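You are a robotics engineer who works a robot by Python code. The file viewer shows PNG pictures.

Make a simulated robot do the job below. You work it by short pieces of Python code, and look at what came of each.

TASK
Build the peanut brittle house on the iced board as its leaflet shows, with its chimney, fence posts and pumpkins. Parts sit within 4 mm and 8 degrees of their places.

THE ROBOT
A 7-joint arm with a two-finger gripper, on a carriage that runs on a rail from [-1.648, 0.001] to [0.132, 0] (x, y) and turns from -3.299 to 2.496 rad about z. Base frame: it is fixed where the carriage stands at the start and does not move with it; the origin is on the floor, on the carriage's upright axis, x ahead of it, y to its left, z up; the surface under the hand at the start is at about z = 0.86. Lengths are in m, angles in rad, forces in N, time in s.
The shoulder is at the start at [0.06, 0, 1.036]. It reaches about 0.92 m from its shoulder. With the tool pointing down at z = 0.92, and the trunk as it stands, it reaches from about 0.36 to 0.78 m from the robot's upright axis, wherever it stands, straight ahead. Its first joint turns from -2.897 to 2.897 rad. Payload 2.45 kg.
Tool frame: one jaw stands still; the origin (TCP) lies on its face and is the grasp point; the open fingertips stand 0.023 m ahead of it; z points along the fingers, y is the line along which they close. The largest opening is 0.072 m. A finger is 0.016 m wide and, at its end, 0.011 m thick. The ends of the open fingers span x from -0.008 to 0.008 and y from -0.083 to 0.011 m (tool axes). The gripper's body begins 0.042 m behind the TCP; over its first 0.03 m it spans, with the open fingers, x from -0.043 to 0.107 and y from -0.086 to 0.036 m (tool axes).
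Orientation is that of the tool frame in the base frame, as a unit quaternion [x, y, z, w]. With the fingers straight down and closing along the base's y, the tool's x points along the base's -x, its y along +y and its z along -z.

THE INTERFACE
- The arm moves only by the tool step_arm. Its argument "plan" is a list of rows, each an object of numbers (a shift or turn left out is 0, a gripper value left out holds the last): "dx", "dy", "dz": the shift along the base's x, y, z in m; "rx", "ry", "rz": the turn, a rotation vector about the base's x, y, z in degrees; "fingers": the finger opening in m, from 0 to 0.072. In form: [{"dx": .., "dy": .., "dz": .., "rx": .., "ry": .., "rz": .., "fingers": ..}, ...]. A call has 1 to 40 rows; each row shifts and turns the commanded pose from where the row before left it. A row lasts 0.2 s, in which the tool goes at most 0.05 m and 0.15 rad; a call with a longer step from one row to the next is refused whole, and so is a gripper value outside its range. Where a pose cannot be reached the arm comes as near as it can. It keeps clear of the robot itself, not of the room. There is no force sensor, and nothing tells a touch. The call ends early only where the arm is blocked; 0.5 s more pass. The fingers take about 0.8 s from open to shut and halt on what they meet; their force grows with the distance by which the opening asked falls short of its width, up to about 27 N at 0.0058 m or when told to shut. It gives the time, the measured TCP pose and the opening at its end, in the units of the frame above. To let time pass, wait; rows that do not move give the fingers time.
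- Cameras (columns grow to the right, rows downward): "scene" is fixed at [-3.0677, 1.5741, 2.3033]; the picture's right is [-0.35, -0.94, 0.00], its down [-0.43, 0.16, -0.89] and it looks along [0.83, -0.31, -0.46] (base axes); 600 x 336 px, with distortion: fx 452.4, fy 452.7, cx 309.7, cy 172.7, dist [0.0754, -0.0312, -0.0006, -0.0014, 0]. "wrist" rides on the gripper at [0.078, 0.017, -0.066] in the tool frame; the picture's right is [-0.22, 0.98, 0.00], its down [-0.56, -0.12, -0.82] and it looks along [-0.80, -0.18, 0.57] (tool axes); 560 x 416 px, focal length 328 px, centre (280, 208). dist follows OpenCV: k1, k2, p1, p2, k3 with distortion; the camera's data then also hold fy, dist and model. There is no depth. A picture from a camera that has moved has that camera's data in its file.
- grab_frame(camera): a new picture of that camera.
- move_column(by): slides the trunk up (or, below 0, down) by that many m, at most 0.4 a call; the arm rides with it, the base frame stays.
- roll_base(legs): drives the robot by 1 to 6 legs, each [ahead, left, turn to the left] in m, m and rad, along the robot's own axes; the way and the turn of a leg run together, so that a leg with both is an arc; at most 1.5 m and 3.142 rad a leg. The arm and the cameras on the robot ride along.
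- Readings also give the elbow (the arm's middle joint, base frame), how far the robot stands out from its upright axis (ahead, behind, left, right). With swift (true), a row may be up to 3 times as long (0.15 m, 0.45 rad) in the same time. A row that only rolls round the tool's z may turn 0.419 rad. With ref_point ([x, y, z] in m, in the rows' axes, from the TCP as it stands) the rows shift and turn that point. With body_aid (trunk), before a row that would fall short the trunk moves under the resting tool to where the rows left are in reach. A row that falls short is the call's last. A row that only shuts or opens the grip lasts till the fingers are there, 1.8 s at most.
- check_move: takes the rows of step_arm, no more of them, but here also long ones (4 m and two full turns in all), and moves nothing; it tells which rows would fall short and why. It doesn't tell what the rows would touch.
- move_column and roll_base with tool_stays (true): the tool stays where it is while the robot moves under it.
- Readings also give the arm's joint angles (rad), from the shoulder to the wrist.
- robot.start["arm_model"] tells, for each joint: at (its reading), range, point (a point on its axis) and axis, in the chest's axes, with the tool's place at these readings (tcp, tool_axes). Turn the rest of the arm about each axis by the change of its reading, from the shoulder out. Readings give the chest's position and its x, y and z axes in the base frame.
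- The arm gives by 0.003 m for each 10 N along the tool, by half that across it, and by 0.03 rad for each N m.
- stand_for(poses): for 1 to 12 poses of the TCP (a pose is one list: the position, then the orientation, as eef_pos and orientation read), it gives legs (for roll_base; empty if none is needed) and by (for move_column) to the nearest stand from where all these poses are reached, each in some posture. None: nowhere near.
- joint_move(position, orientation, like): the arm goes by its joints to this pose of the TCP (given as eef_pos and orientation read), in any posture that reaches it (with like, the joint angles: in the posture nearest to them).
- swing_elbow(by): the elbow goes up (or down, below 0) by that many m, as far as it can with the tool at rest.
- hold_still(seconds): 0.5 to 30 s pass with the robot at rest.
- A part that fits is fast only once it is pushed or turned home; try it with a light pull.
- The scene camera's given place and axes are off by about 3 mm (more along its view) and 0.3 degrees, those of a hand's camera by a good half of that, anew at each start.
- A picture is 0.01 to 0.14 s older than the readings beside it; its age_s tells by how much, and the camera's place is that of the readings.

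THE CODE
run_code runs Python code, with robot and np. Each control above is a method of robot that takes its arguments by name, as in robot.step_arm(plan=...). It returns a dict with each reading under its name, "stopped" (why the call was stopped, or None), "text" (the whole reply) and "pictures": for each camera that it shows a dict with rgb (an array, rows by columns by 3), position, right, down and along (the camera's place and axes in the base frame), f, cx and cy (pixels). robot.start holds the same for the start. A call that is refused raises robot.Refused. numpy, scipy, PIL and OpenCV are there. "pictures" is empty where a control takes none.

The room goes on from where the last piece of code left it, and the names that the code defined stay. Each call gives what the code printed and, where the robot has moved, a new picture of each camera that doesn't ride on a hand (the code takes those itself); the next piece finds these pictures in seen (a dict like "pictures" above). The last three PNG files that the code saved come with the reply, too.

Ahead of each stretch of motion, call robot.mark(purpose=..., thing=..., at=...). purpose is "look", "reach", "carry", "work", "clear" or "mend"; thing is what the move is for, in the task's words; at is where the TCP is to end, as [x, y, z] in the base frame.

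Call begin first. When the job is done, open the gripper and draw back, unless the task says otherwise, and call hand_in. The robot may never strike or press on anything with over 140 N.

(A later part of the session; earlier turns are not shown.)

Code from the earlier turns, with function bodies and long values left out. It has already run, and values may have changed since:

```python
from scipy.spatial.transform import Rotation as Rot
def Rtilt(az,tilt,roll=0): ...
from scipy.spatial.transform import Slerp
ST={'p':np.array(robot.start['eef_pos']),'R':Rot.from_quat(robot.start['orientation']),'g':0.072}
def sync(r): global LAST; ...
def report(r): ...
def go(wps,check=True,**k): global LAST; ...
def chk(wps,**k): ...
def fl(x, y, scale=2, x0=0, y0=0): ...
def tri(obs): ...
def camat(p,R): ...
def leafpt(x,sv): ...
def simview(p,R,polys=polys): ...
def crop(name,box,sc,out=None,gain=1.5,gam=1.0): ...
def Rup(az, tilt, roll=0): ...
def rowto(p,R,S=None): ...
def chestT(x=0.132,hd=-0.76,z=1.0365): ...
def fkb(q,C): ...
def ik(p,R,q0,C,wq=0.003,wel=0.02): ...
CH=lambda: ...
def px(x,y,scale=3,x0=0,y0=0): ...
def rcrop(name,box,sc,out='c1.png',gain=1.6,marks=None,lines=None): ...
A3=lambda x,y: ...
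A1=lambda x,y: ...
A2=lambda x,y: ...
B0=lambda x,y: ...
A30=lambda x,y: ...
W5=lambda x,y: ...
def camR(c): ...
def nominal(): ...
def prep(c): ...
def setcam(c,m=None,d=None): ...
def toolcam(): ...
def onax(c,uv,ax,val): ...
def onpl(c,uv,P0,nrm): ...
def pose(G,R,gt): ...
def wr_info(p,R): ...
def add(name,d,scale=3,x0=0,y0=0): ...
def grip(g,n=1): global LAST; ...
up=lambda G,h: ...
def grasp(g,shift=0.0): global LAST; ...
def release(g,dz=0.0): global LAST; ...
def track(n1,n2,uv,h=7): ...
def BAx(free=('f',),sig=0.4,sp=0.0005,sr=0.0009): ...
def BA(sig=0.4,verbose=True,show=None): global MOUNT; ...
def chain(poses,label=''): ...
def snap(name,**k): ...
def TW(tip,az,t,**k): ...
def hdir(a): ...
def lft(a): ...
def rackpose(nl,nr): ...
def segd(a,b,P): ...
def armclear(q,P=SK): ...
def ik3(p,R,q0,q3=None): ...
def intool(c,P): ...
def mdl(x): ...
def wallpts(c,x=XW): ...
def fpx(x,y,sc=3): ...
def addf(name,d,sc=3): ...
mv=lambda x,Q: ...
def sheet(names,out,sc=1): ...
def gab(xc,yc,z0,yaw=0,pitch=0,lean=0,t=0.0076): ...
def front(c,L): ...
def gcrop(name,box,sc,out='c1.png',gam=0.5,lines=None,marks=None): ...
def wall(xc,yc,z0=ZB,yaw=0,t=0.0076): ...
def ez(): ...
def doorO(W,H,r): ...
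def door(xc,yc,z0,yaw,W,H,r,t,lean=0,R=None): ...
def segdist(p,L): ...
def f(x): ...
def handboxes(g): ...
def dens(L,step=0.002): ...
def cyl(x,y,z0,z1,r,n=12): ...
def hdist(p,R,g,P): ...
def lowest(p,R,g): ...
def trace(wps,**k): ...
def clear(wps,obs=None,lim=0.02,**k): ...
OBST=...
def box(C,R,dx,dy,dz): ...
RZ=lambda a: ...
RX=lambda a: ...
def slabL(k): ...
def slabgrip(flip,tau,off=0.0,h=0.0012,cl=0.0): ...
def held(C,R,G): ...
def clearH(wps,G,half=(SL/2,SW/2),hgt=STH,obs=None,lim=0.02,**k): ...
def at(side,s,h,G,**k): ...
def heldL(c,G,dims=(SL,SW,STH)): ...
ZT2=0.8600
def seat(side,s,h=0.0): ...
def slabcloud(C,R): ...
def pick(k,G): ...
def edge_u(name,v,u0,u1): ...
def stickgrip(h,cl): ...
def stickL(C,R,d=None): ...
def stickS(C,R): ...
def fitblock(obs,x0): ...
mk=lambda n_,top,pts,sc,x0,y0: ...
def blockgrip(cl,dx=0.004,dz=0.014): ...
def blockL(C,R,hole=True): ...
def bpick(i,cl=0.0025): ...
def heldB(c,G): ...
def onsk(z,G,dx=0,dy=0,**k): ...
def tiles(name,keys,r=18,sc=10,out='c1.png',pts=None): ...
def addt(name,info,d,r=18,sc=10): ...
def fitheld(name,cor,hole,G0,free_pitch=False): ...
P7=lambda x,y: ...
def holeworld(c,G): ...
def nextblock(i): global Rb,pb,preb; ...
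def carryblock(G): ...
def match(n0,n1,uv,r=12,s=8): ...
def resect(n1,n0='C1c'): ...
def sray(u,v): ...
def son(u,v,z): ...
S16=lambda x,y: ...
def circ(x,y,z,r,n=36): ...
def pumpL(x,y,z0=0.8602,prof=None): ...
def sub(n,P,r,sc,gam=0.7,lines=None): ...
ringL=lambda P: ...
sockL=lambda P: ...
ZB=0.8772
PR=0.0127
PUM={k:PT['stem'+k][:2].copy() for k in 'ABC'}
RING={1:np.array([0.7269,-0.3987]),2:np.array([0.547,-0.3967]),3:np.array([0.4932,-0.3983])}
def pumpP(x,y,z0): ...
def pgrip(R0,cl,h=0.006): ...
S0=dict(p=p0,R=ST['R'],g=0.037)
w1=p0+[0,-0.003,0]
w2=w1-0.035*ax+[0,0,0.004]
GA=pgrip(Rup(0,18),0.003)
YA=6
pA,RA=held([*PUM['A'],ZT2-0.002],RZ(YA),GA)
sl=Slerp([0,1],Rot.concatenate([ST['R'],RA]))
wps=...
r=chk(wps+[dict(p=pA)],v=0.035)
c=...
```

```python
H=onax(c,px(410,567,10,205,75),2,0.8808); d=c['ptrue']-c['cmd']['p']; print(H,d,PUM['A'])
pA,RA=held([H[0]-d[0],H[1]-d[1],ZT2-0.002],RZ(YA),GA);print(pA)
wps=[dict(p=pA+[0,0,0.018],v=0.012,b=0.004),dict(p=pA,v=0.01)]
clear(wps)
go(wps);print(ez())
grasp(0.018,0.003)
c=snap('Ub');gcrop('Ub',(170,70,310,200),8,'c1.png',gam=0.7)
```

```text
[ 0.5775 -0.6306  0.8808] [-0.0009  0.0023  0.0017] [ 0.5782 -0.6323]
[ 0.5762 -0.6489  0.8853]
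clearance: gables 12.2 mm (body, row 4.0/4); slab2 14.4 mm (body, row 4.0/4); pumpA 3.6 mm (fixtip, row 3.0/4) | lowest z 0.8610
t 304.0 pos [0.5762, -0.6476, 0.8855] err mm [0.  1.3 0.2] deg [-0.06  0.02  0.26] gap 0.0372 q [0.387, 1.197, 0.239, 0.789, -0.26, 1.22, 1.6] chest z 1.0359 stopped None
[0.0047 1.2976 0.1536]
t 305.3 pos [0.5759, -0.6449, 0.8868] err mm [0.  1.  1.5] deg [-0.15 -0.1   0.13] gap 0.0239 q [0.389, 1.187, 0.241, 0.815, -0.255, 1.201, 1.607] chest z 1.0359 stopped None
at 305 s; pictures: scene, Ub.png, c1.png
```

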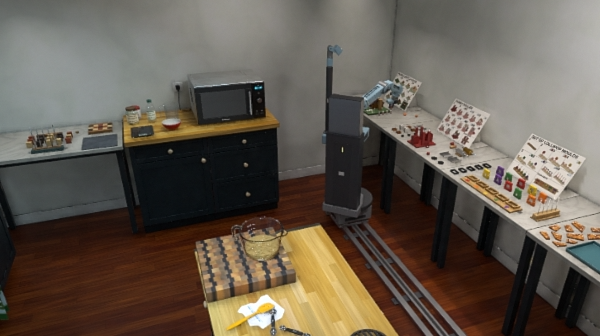

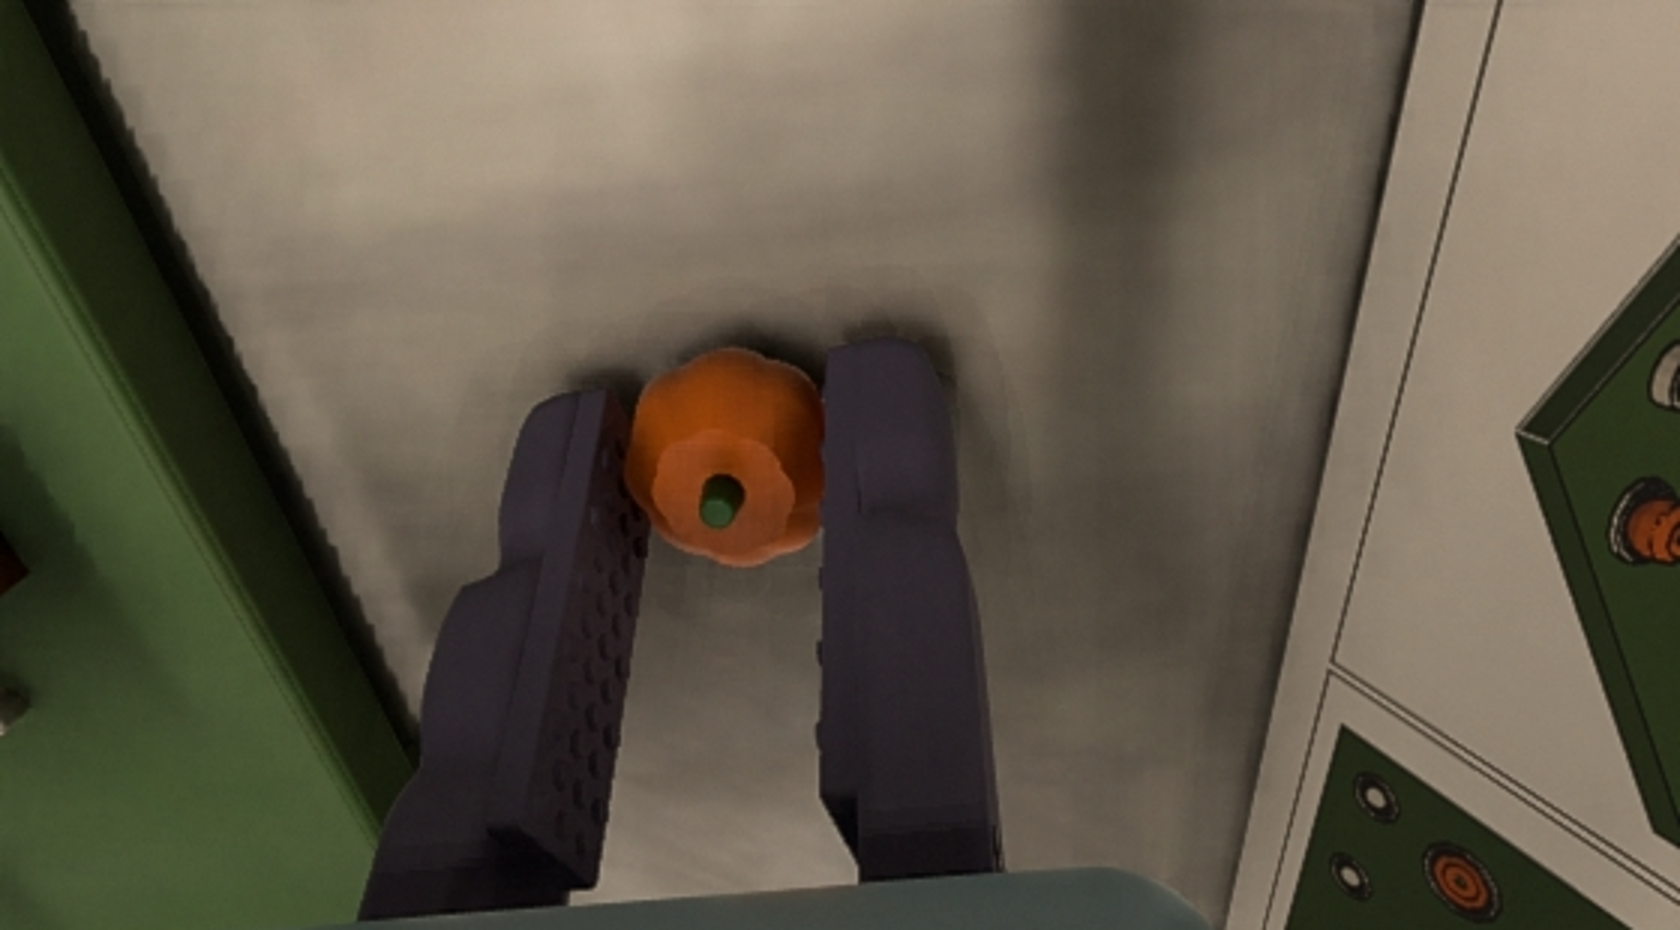

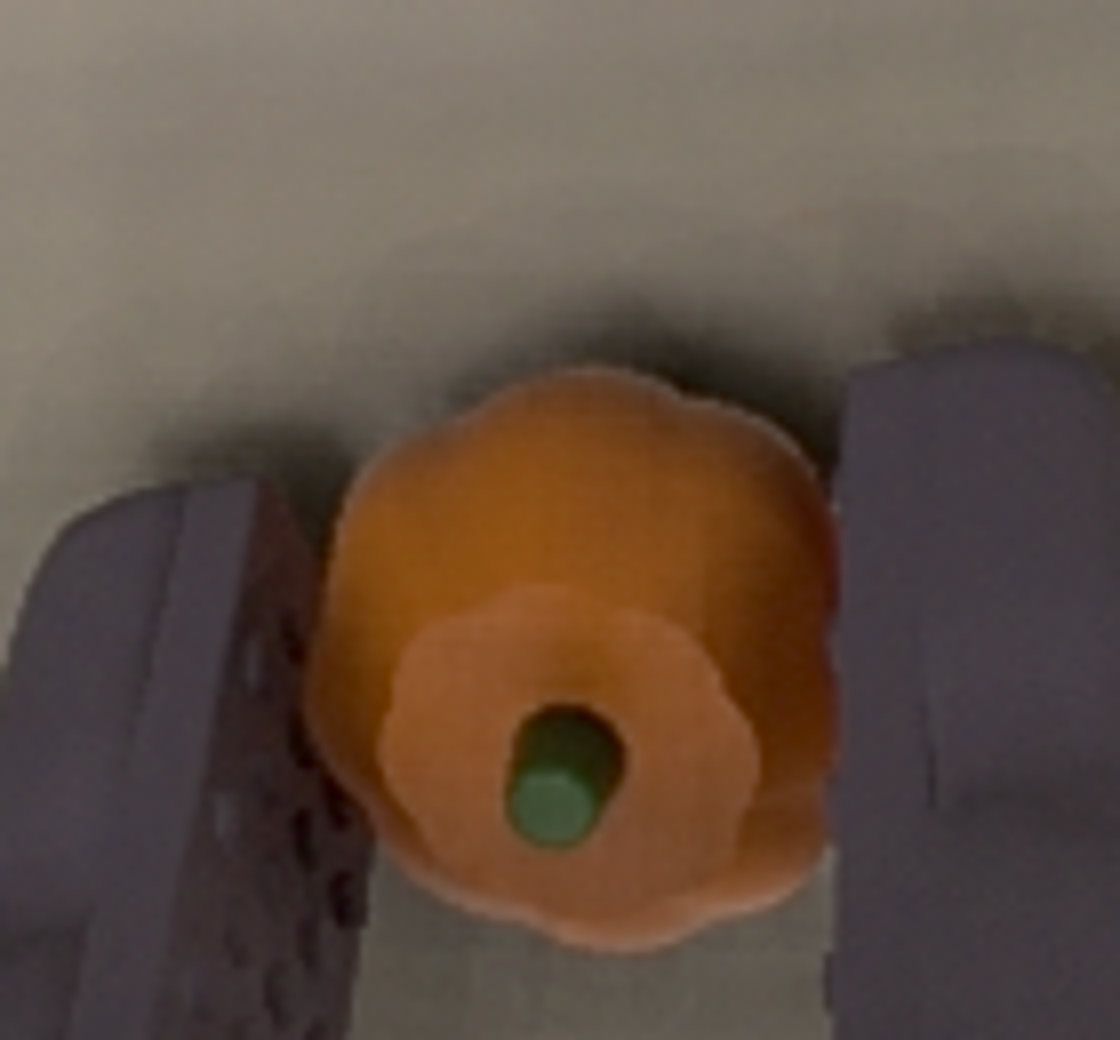

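```python
def pheld(c,uv,Rnom,yaw):
    H=onax(c,uv,2,0.8808);foot=np.r_[H[:2],ZT2];t=intool(c,foot);print('foot in tool',t,'centre',intool(c,foot+[0,0,0.009]))
    return (-Rnom.apply(t),Rnom)
GAk=pheld(c,px(553,806,8,170,70),GA[1],YA);print(GAk[0],GA[0])
print('lowest finger corner over foot',lowest(GAk[0],GAk[1],0.024))
OBST.pop('pumpA')
pR,RR=held([*RING[3],ZB],RZ(0),GAk)
wps=[dict(p=ST['p']+[-0.004,0,0.05],v=0.025,b=0.025),dict(p=[0.465,-0.575,0.965],R=RR,b=0.04),dict(p=[0.465,-0.455,0.96],b=0.04),dict(p=pR+[0,0,0.035],b=0.015),dict(p=pR+[0,0,0.014],v=0.015)]
clear(wps,v=0.035);clearH(wps,GAk,half=(PR,PR),hgt=0.021,v=0.035);chk(wps+[dict(p=pR)],v=0.035)
clear([dict(p=pR)],start=dict(p=wps[-1]['p'],R=RR,g=0.024));print(pR)
```

```text
foot in tool [-0.0045 -0.0128  0.0263] centre [-0.0017 -0.0127  0.0177]
[-0.0038 -0.0128  0.0264] [-0.0039 -0.0157  0.0273]
lowest finger corner over foot 0.002027009589408473
clearance: gables 10.1 mm (body, row 0.0/14); slab2 11.5 mm (body, row 0.0/14); ring3 12.9 mm (movtip, row 14.0/14); chim3 19.8 mm (body, row 11.7/14) | lowest z 0.8610
held part clearance: ring3 10.9 mm (row 14.0/14)
15 rows
every row is in reach
clearance: sockets 19.5 mm (movtip, row 1.7/2); slab1 18.6 mm (body, row 2.0/2); slab3 16.9 mm (body, row 2.0/2); ring3 -0.8 mm (movtip, row 2.0/2) | lowest z 0.8792
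[ 0.4894 -0.4111  0.9036]
at 305 s; pictures: scene
```

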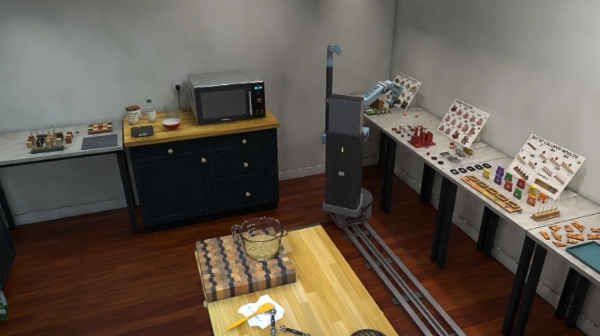

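```python
robot.mark(purpose='carry',thing='first pumpkin',at=[float(v) for v in pR])
go(wps,v=0.035)
ringL=lambda P:[circ(P[0],P[1],0.8795,0.0118),circ(P[0],P[1],0.8795,0.0162)]
def heldpump(c,G):
    C,Rs=holeworld(c,G);return C
c=snap('Uc',lines=ringL(RING[3])+ringL(RING[2]));print(heldpump(c,GAk),c['ptrue']-c['cmd']['p'])
gcrop('Uc',(170,70,310,200),8,'c1.png',gam=0.7)
```

```text
t 308.5 pos [0.4881, -0.4098, 0.9189] err mm [-1.3  1.3  1.3] deg [-0.17  0.17  0.32] gap 0.0239 q [0.459, 0.609, 0.332, 2.037, 0.094, 0.393, 1.909] chest z 1.0375 stopped None
[ 0.492  -0.3976  0.8925] [-0.0011  0.0008  0.0013]
at 308 s; pictures: scene, Uc.png, c1.png
```

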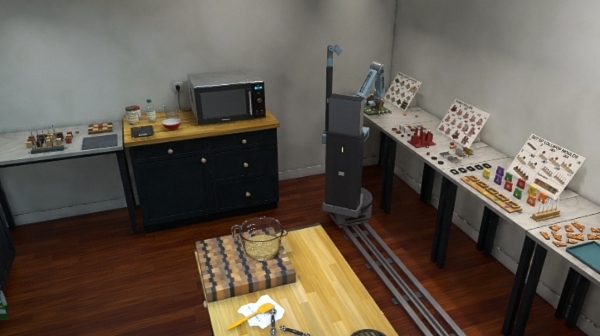

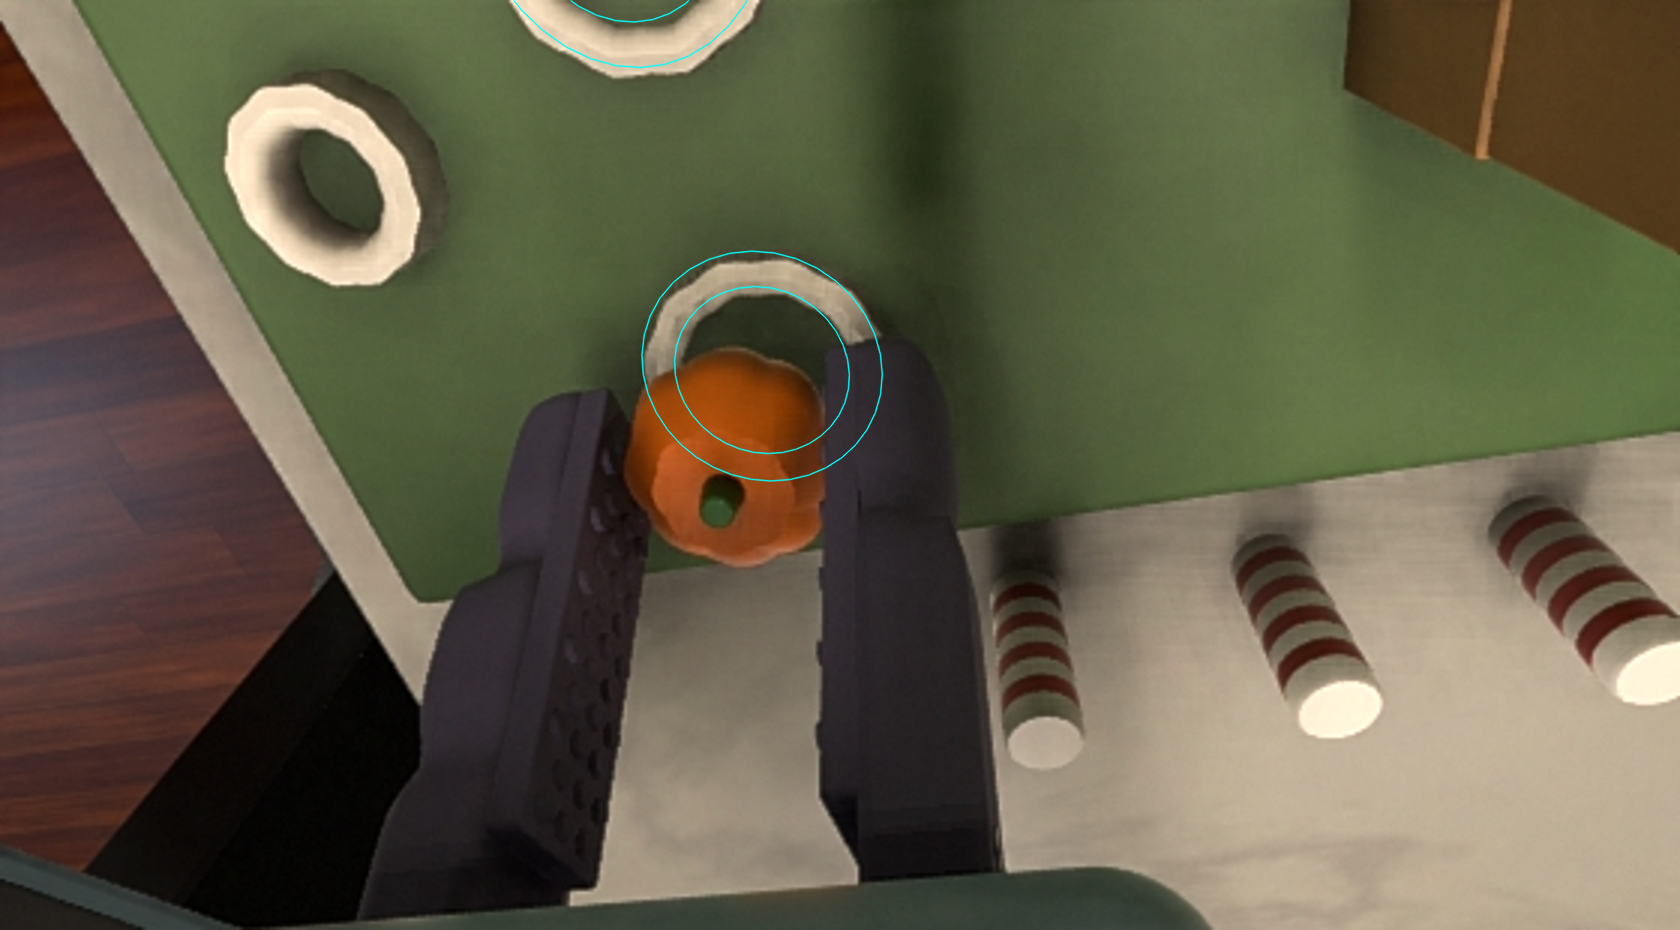

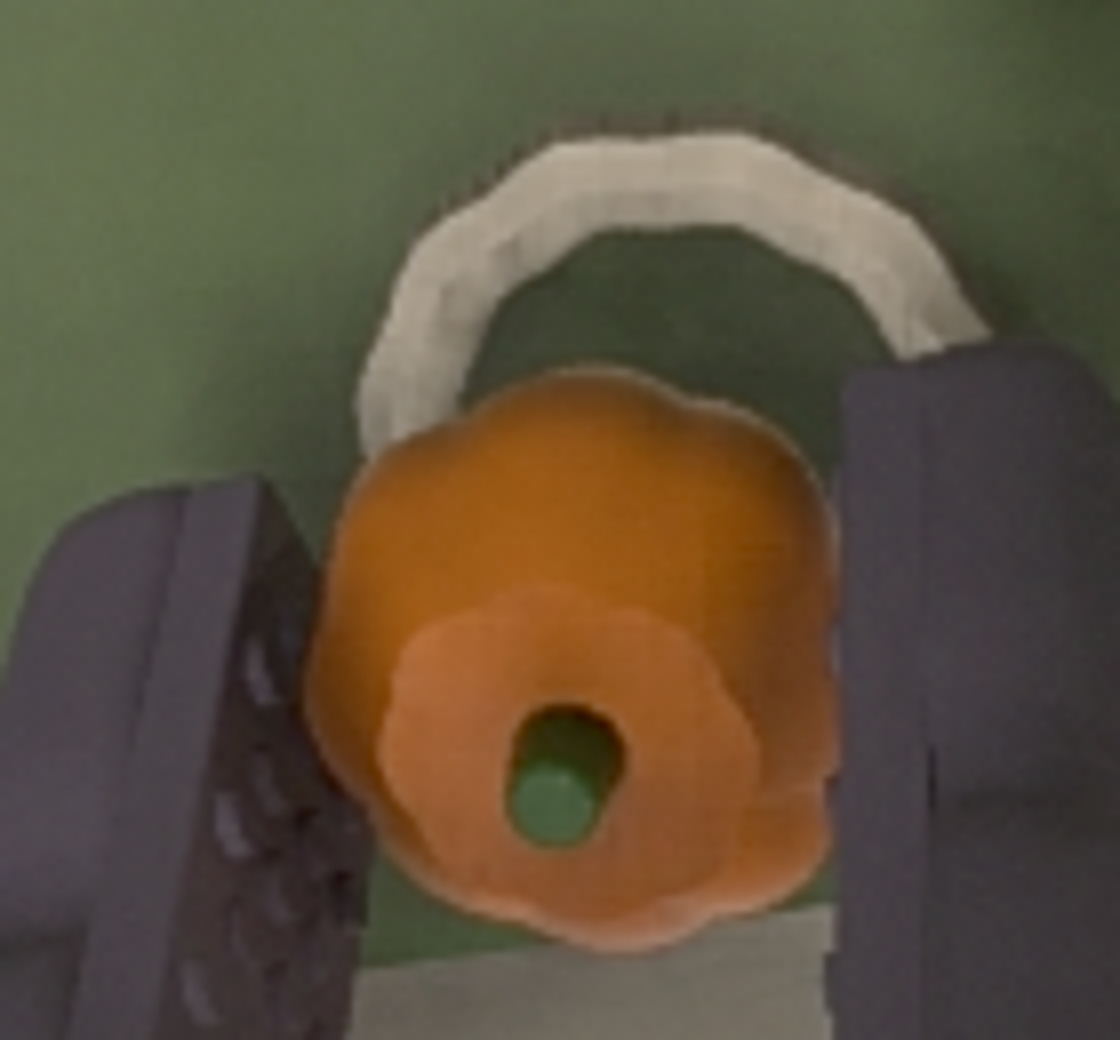

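```python
pR2=pR+[0.0001,-0.0008,0.0005]
go([dict(p=pR2,v=0.007)]);print(ez())
c=snap('Ud',lines=ringL(RING[3]));print(heldpump(c,GAk),c['ptrue']-c['cmd']['p'])
gcrop('Ud',(170,70,310,200),8,'c1.png',gam=0.7)
```

```text
t 309.3 pos [0.4904, -0.4117, 0.905] err mm [0.9 0.2 0.9] deg [-0.24  0.05  0.08] gap 0.0239 q [0.457, 0.637, 0.33, 2.037, 0.105, 0.363, 1.908] chest z 1.0376 stopped None
[0.9213 0.1776 0.9266]
[ 0.4932 -0.3989  0.8793] [-0.      0.0003  0.0017]
at 309 s; pictures: scene, Ud.png, c1.png
```

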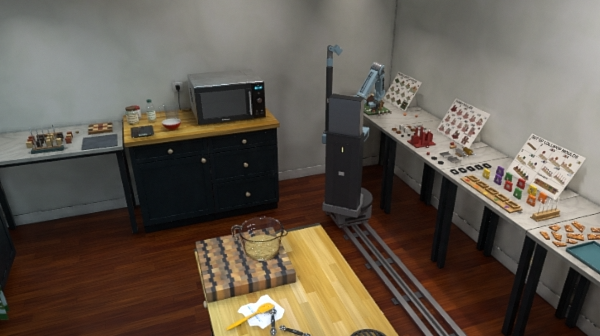

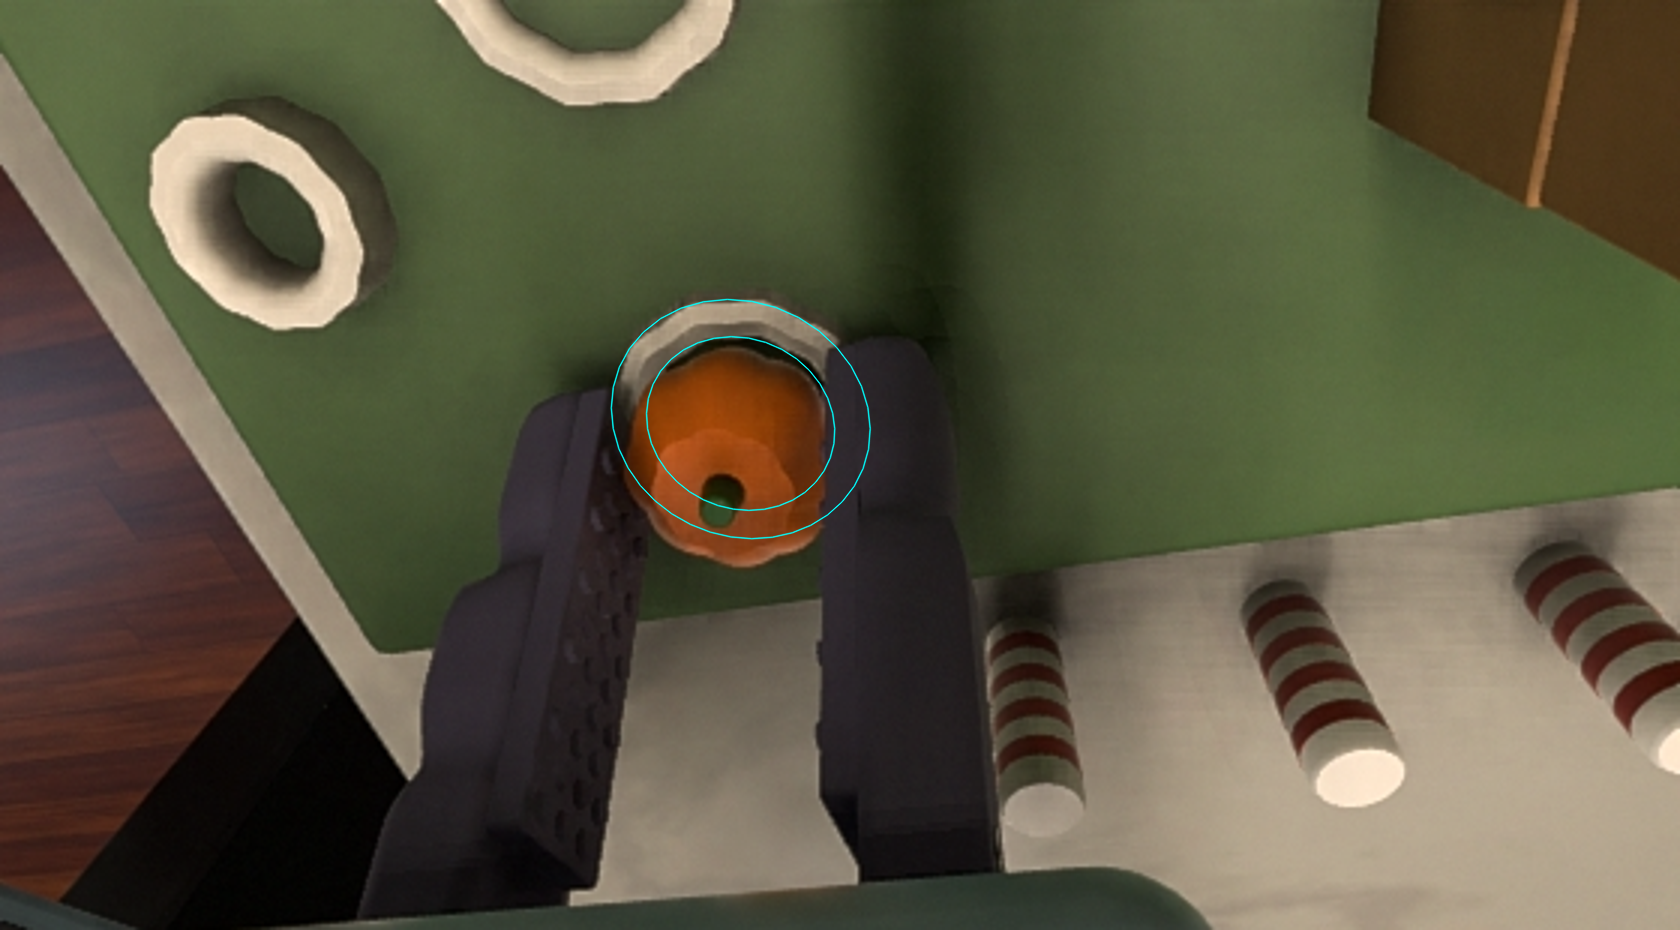

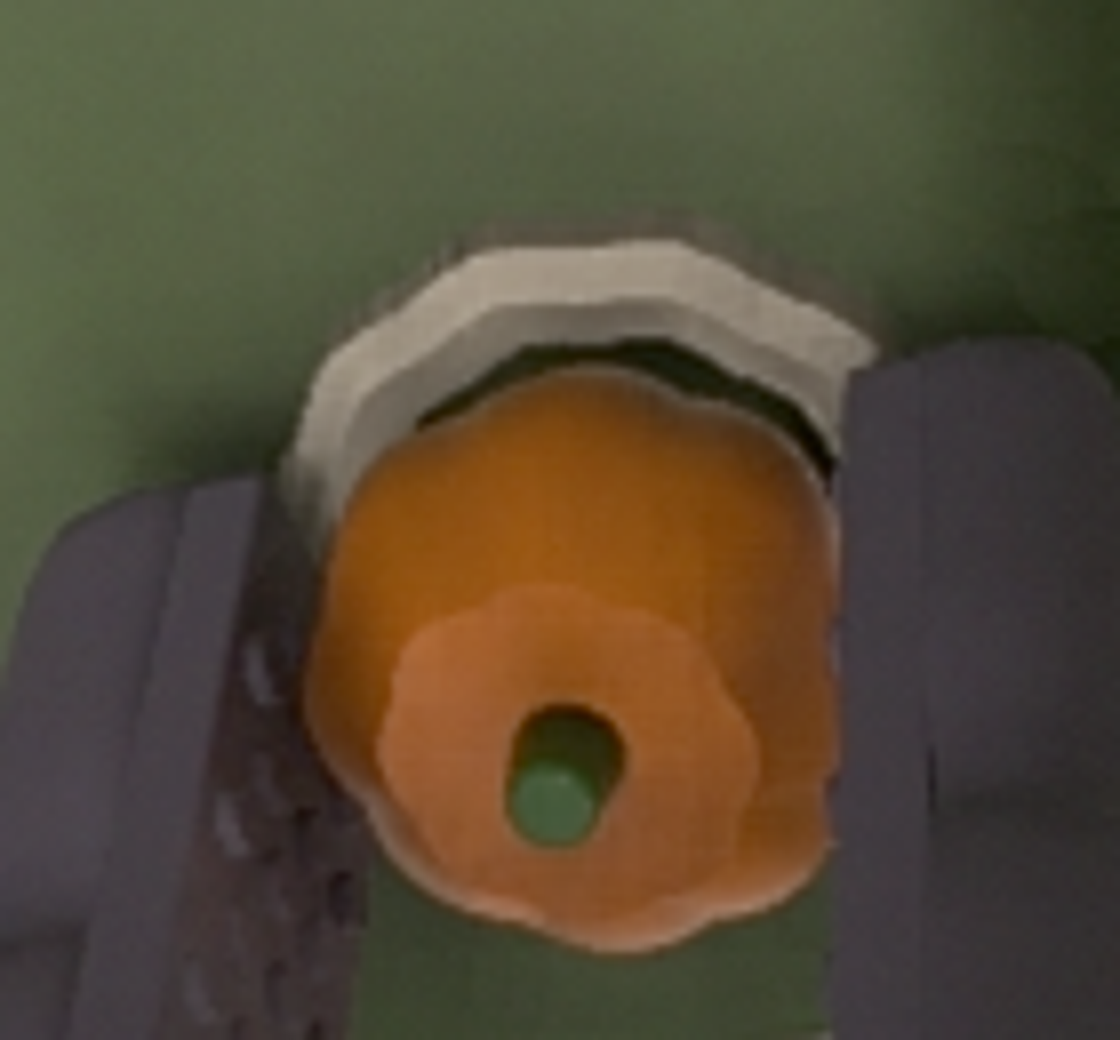

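```python
OBST['pumpR3']=pumpP(*RING[3],ZB)
for t in (8,12,15,18):
    G=pgrip(Rtilt(0,t),0.0)
    for k in (1,2):
        for yw in (-90,-100,-110):
            p_,R_=held([*RING[k],ZB],RZ(yw),G)
            D={n:min(hdist(p_+[0,0,dz],R_,0.032,P)[0] for dz in (0,0.01,0.02,0.04)) for n,P in OBST.items() if not n.startswith('ring') and n!='board'}
            kk=sorted(D,key=D.get)[:3];print(t,k,yw,[(n,round(D[n]*1000)) for n in kk],wr_info(p_,R_)[-6:])
```

```text
8 1 -90 [('gables', 8), ('slab1', 10), ('slab3', 16)] 0.6591
8 1 -100 [('slab1', 12), ('gables', 12), ('slab3', 18)] 0.6641
8 1 -110 [('slab1', 12), ('gables', 18), ('slab3', 20)] 0.6690
8 2 -90 [('gables', 8), ('pumpR3', 9), ('slab1', 11)] 0.5112
8 2 -100 [('gables', 5), ('slab1', 6), ('pumpR3', 8)] 0.5161
8 2 -110 [('gables', 1), ('slab1', 3), ('slab3', 4)] 0.5211
12 1 -90 [('gables', 7), ('slab1', 13), ('slab3', 21)] 0.6521
12 1 -100 [('gables', 12), ('slab1', 16), ('slab3', 23)] 0.6593
12 1 -110 [('gables', 17), ('slab1', 18), ('sockets', 21)] 0.6665
12 2 -90 [('gables', 8), ('pumpR3', 9), ('slab1', 15)] 0.5022
12 2 -100 [('gables', 5), ('pumpR3', 8), ('slab1', 11)] 0.5092
12 2 -110 [('gables', 3), ('slab1', 7), ('pumpR3', 8)] 0.5163
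15 1 -90 [('gables', 7), ('slab1', 13), ('slab3', 25)] 0.6470
15 1 -100 [('gables', 12), ('slab1', 16), ('sockets', 23)] 0.6559
15 1 -110 [('gables', 17), ('slab1', 20), ('sockets', 20)] 0.6648
15 2 -90 [('gables', 8), ('pumpR3', 9), ('slab1', 15)] 0.4956
15 2 -100 [('gables', 5), ('pumpR3', 8), ('slab1', 11)] 0.5041
15 2 -110 [('gables', 4), ('slab1', 7), ('pumpR3', 8)] 0.5129
18 1 -90 [('gables', 8), ('slab1', 13), ('sockets', 26)] 0.6421
18 1 -100 [('gables', 12), ('slab1', 16), ('sockets', 22)] 0.6526
18 1 -110 [('gables', 17), ('sockets', 20), ('slab1', 20)] 0.6632
18 2 -90 [('gables', 8), ('pumpR3', 9), ('slab1', 15)] 0.4892
18 2 -100 [('gables', 5), ('pumpR3', 8), ('slab1', 11)] 0.4992
18 2 -110 [('gables', 6), ('slab1', 7), ('pumpR3', 8)] 0.5097
at 309 s; pictures: none, as the robot has not moved
```

```python
GB_=pgrip(Rtilt(0,14),0.003);YB=-95
pB,RB=held([*PUM['B'],ZT2-0.0015],RZ(YB),GB_);print(pB)
p0=ST['p']+[0,0,-0.0015];S0=dict(p=p0,R=ST['R'],g=0.037)
sl=Slerp([0,1],Rot.concatenate([ST['R'],RB]))
w1=p0+[0,-0.0025,0.002];w2=w1+[-0.012,0,0.045]
wps=[dict(p=w1,v=0.006,b=0.002),dict(p=w2,v=0.025,b=0.02),dict(p=[0.40,-0.48,0.975],R=sl(0.35),b=0.04),dict(p=pB+[0,0.01,0.065],R=RB,b=0.025),dict(p=pB+[0,0,0.03],v=0.02)]
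clear(wps,start=S0,v=0.04);clear([dict(p=pB)],start=dict(p=wps[-1]['p'],R=RB,g=0.037))
r=chk(wps+[dict(p=pB)],v=0.04)
```

```text
[ 0.3732 -0.6517  0.8858]
clearance: sockets 12.9 mm (movtip, row 0.0/19); slab1 17.5 mm (body, row 0.0/19); slab3 15.7 mm (body, row 0.0/19); pumpB 17.0 mm (fixtip, row 19.0/19); ring3 -0.9 mm (fixtip, row 0.0/19); pumpR3 0.9 mm (fixtip, row 0.0/19) | lowest z 0.8782
clearance: posts 14.6 mm (body, row 3.0/3); pumpB 3.0 mm (fixtip, row 2.3/3) | lowest z 0.8615
20 rows
every row is in reach
at 309 s; pictures: scene
```

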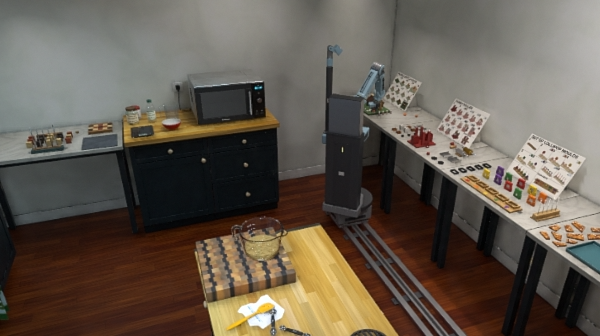

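```python
YB=-90
pB,RB=held([*PUM['B'],ZT2-0.0015],RZ(YB),GB_)
sl=Slerp([0,1],Rot.concatenate([ST['R'],RB]))
wps=[dict(p=w1,v=0.006,b=0.002),dict(p=w2,v=0.025,b=0.02),dict(p=[0.40,-0.48,0.975],R=sl(0.4),b=0.04),dict(p=pB+[0,0.01,0.065],R=RB,b=0.025),dict(p=pB+[0,0,0.03],v=0.02)]
clear(wps,start=S0,v=0.04);clear([dict(p=pB)],start=dict(p=wps[-1]['p'],R=RB,g=0.037))
robot.mark(purpose='clear',thing='first pumpkin',at=[float(v) for v in w2])
release(0.037,-0.001)
c=snap('Ue',save=False);gcrop('Ue',(150,70,310,200),6,'c2.png',gam=0.7)
robot.mark(purpose='reach',thing='second pumpkin',at=[float(v) for v in pB])
go(wps,v=0.04)
c=snap('Va',lines=pumpL(*PUM['B']))
gcrop('Va',(205,50,305,150),10,'c1.png',gam=0.7)
```

```text
clearance: sockets 12.9 mm (movtip, row 0.0/20); slab1 17.5 mm (body, row 0.0/20); slab3 15.7 mm (body, row 0.0/20); pumpB 16.9 mm (fixtip, row 20.0/20); ring3 -0.9 mm (fixtip, row 0.0/20); pumpR3 0.9 mm (fixtip, row 0.0/20) | lowest z 0.8782
clearance: pumpB 3.0 mm (fixtip, row 2.3/3) | lowest z 0.8615
t 310.2 pos [0.4903, -0.4119, 0.9049] err mm [ 0.8 -0.   1.8] deg [-0.24 -0.06  0.08] gap 0.0374 q [0.459, 0.639, 0.33, 2.037, 0.106, 0.361, 1.906] chest z 1.0375 stopped None
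t 314.6 pos [0.373, -0.65, 0.9172] err mm [-0.   0.4  1.4] deg [-0.14  0.01  0.08] gap 0.0374 q [0.698, 0.876, 0.372, 1.442, -0.794, 0.813, 0.541] chest z 1.0371 stopped None
at 315 s; pictures: scene, c2.png, Va.png, c1.png
```

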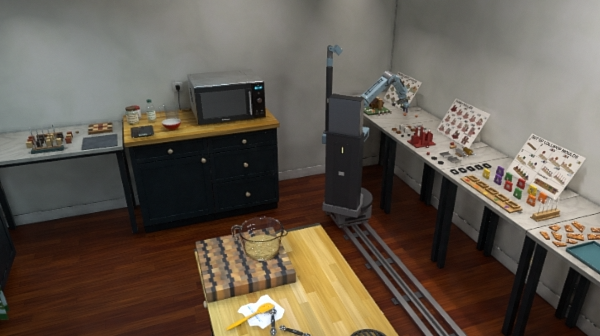

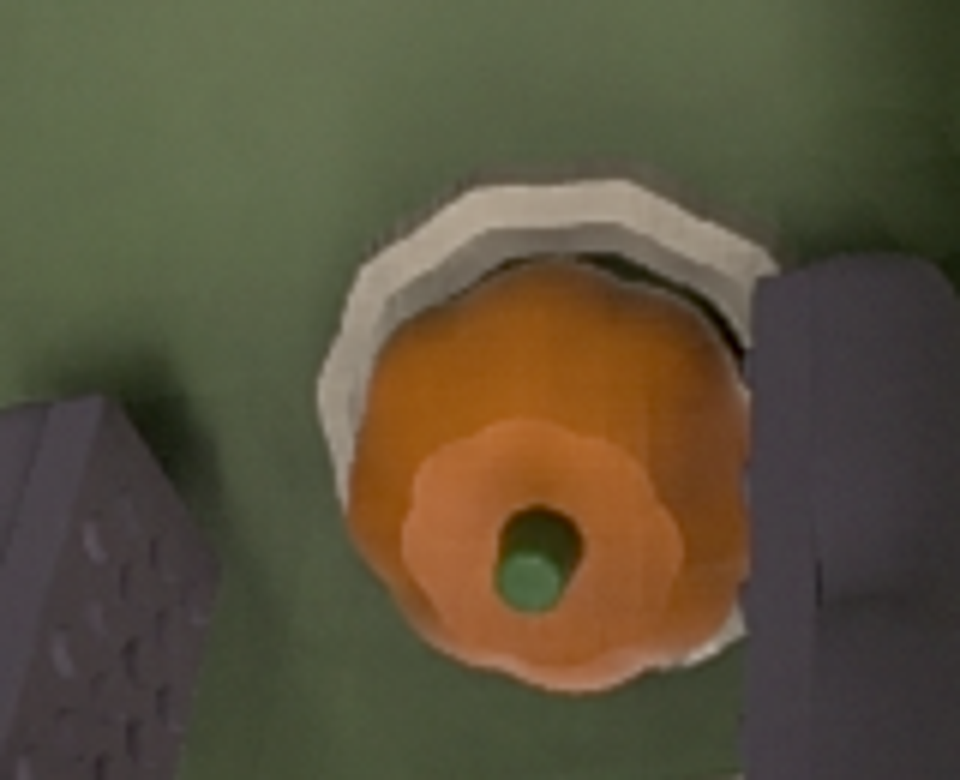

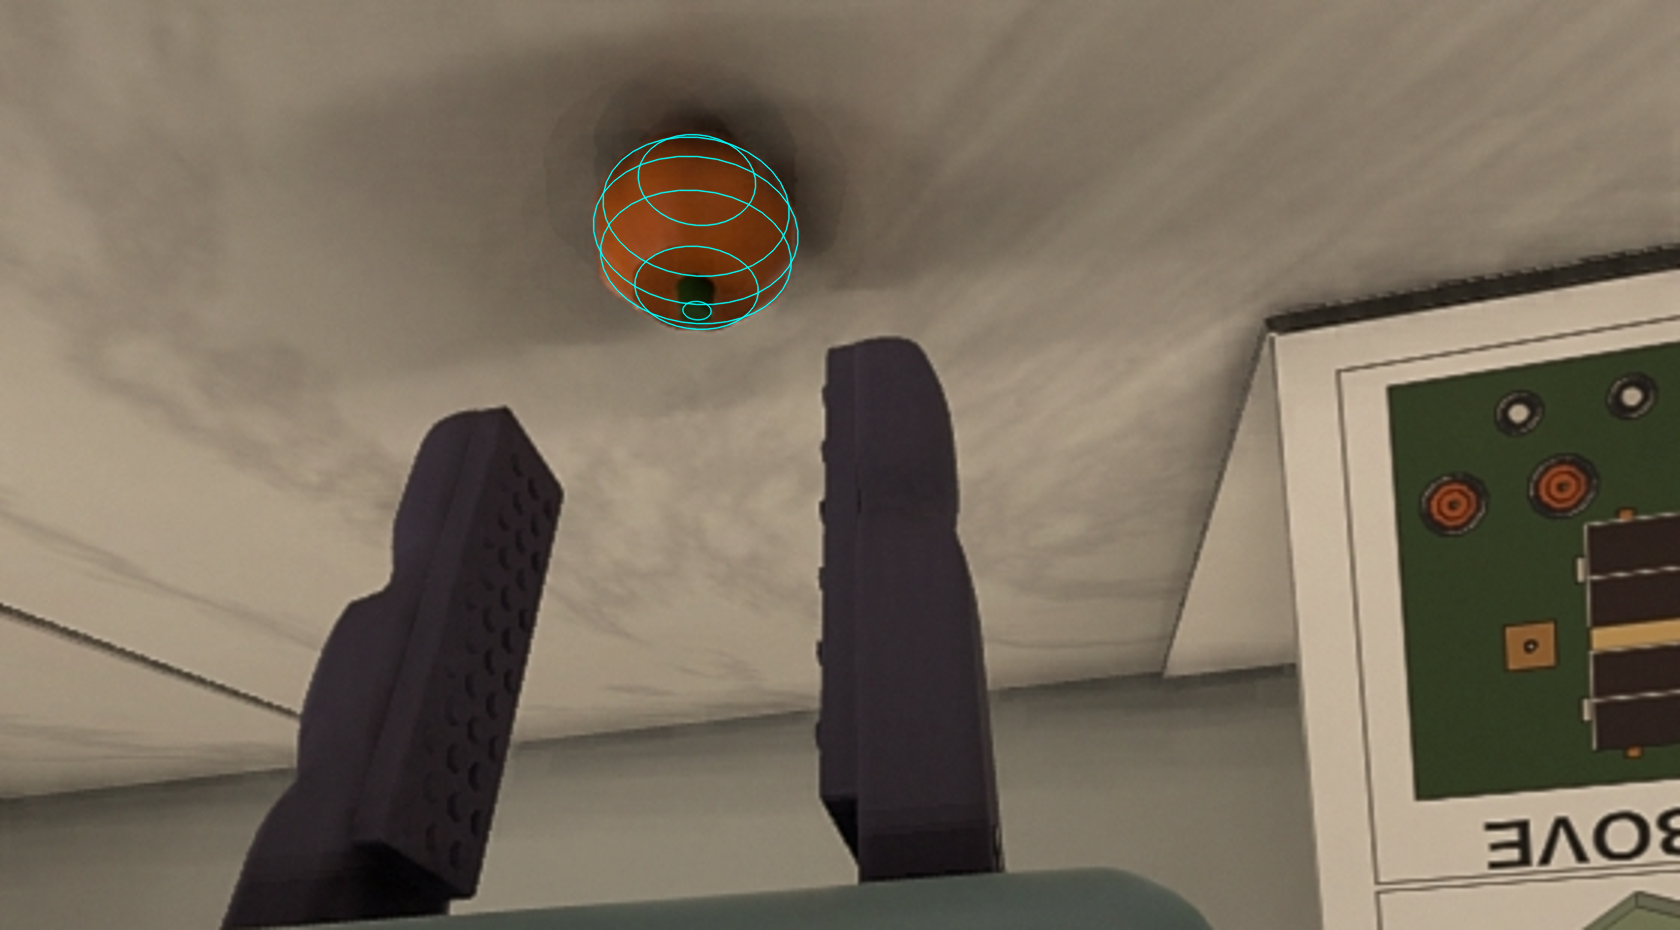

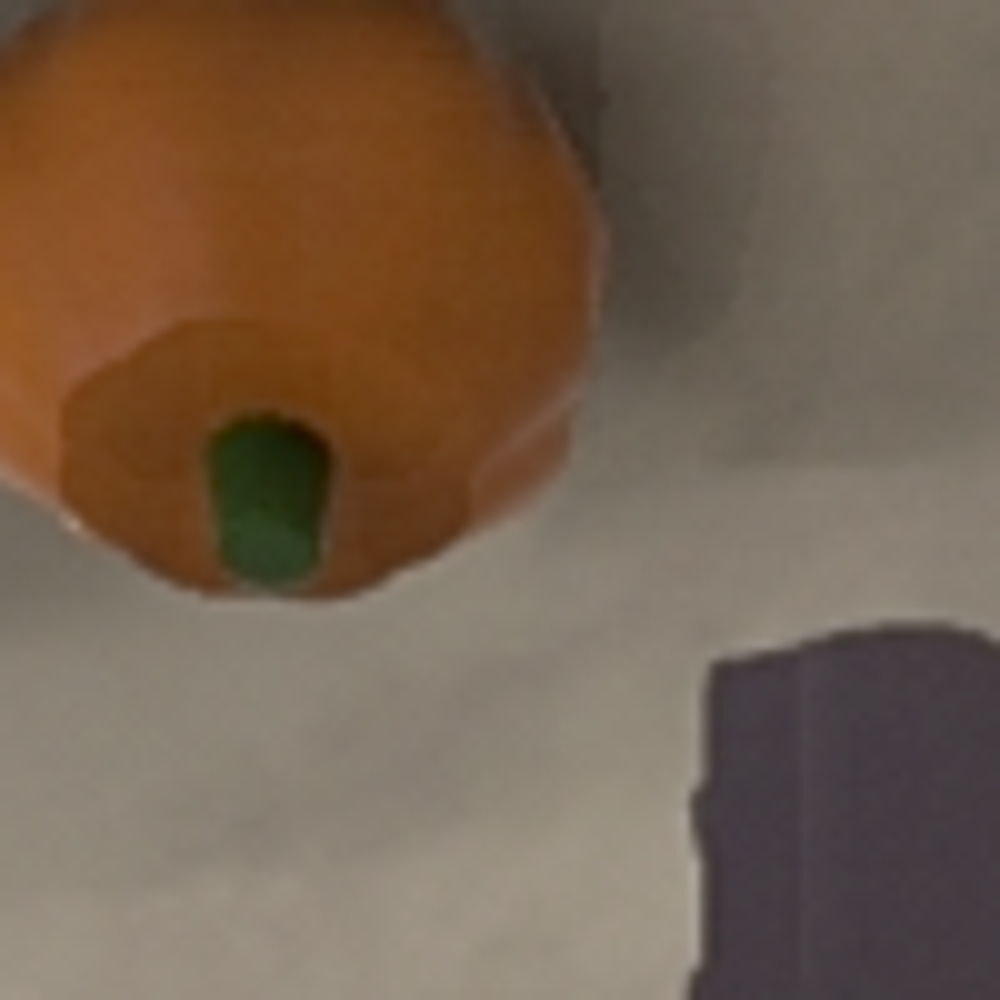

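```python
H=onax(c,px(270,548,10,205,50),2,0.8808); d=c['ptrue']-c['cmd']['p']; print(H,d,PUM['B'])
pB,RB=held([H[0]-d[0],H[1]-d[1],ZT2-0.0015],RZ(YB),GB_);print(pB)
wps=[dict(p=pB+[0,0,0.018],v=0.012,b=0.004),dict(p=pB,v=0.01)]
clear(wps)
go(wps);print(ez())
grasp(0.018,0.003)
c=snap('Vb');gcrop('Vb',(170,70,310,200),8,'c1.png',gam=0.7)
```

```text
[ 0.3571 -0.6531  0.8808] [ 0.0003 -0.0003  0.0009] [ 0.3573 -0.6529]
[ 0.3725 -0.6503  0.8858]
clearance: pumpB 2.5 mm (fixtip, row 3.0/4) | lowest z 0.8615
t 315.9 pos [0.3722, -0.6499, 0.8874] err mm [-0.3  0.4  1.6] deg [-0.22  0.09  0.07] gap 0.0374 q [0.684, 0.916, 0.344, 1.456, -0.798, 0.745, 0.585] chest z 1.0371 stopped None
[-0.2791  0.4405  1.6478]
t 317.0 pos [0.3695, -0.6497, 0.8871] err mm [0.  0.6 1.3] deg [-0.14  0.01  0.08] gap 0.0241 q [0.689, 0.915, 0.344, 1.461, -0.796, 0.742, 0.583] chest z 1.0371 stopped None
at 317 s; pictures: scene, Vb.png, c1.png
```

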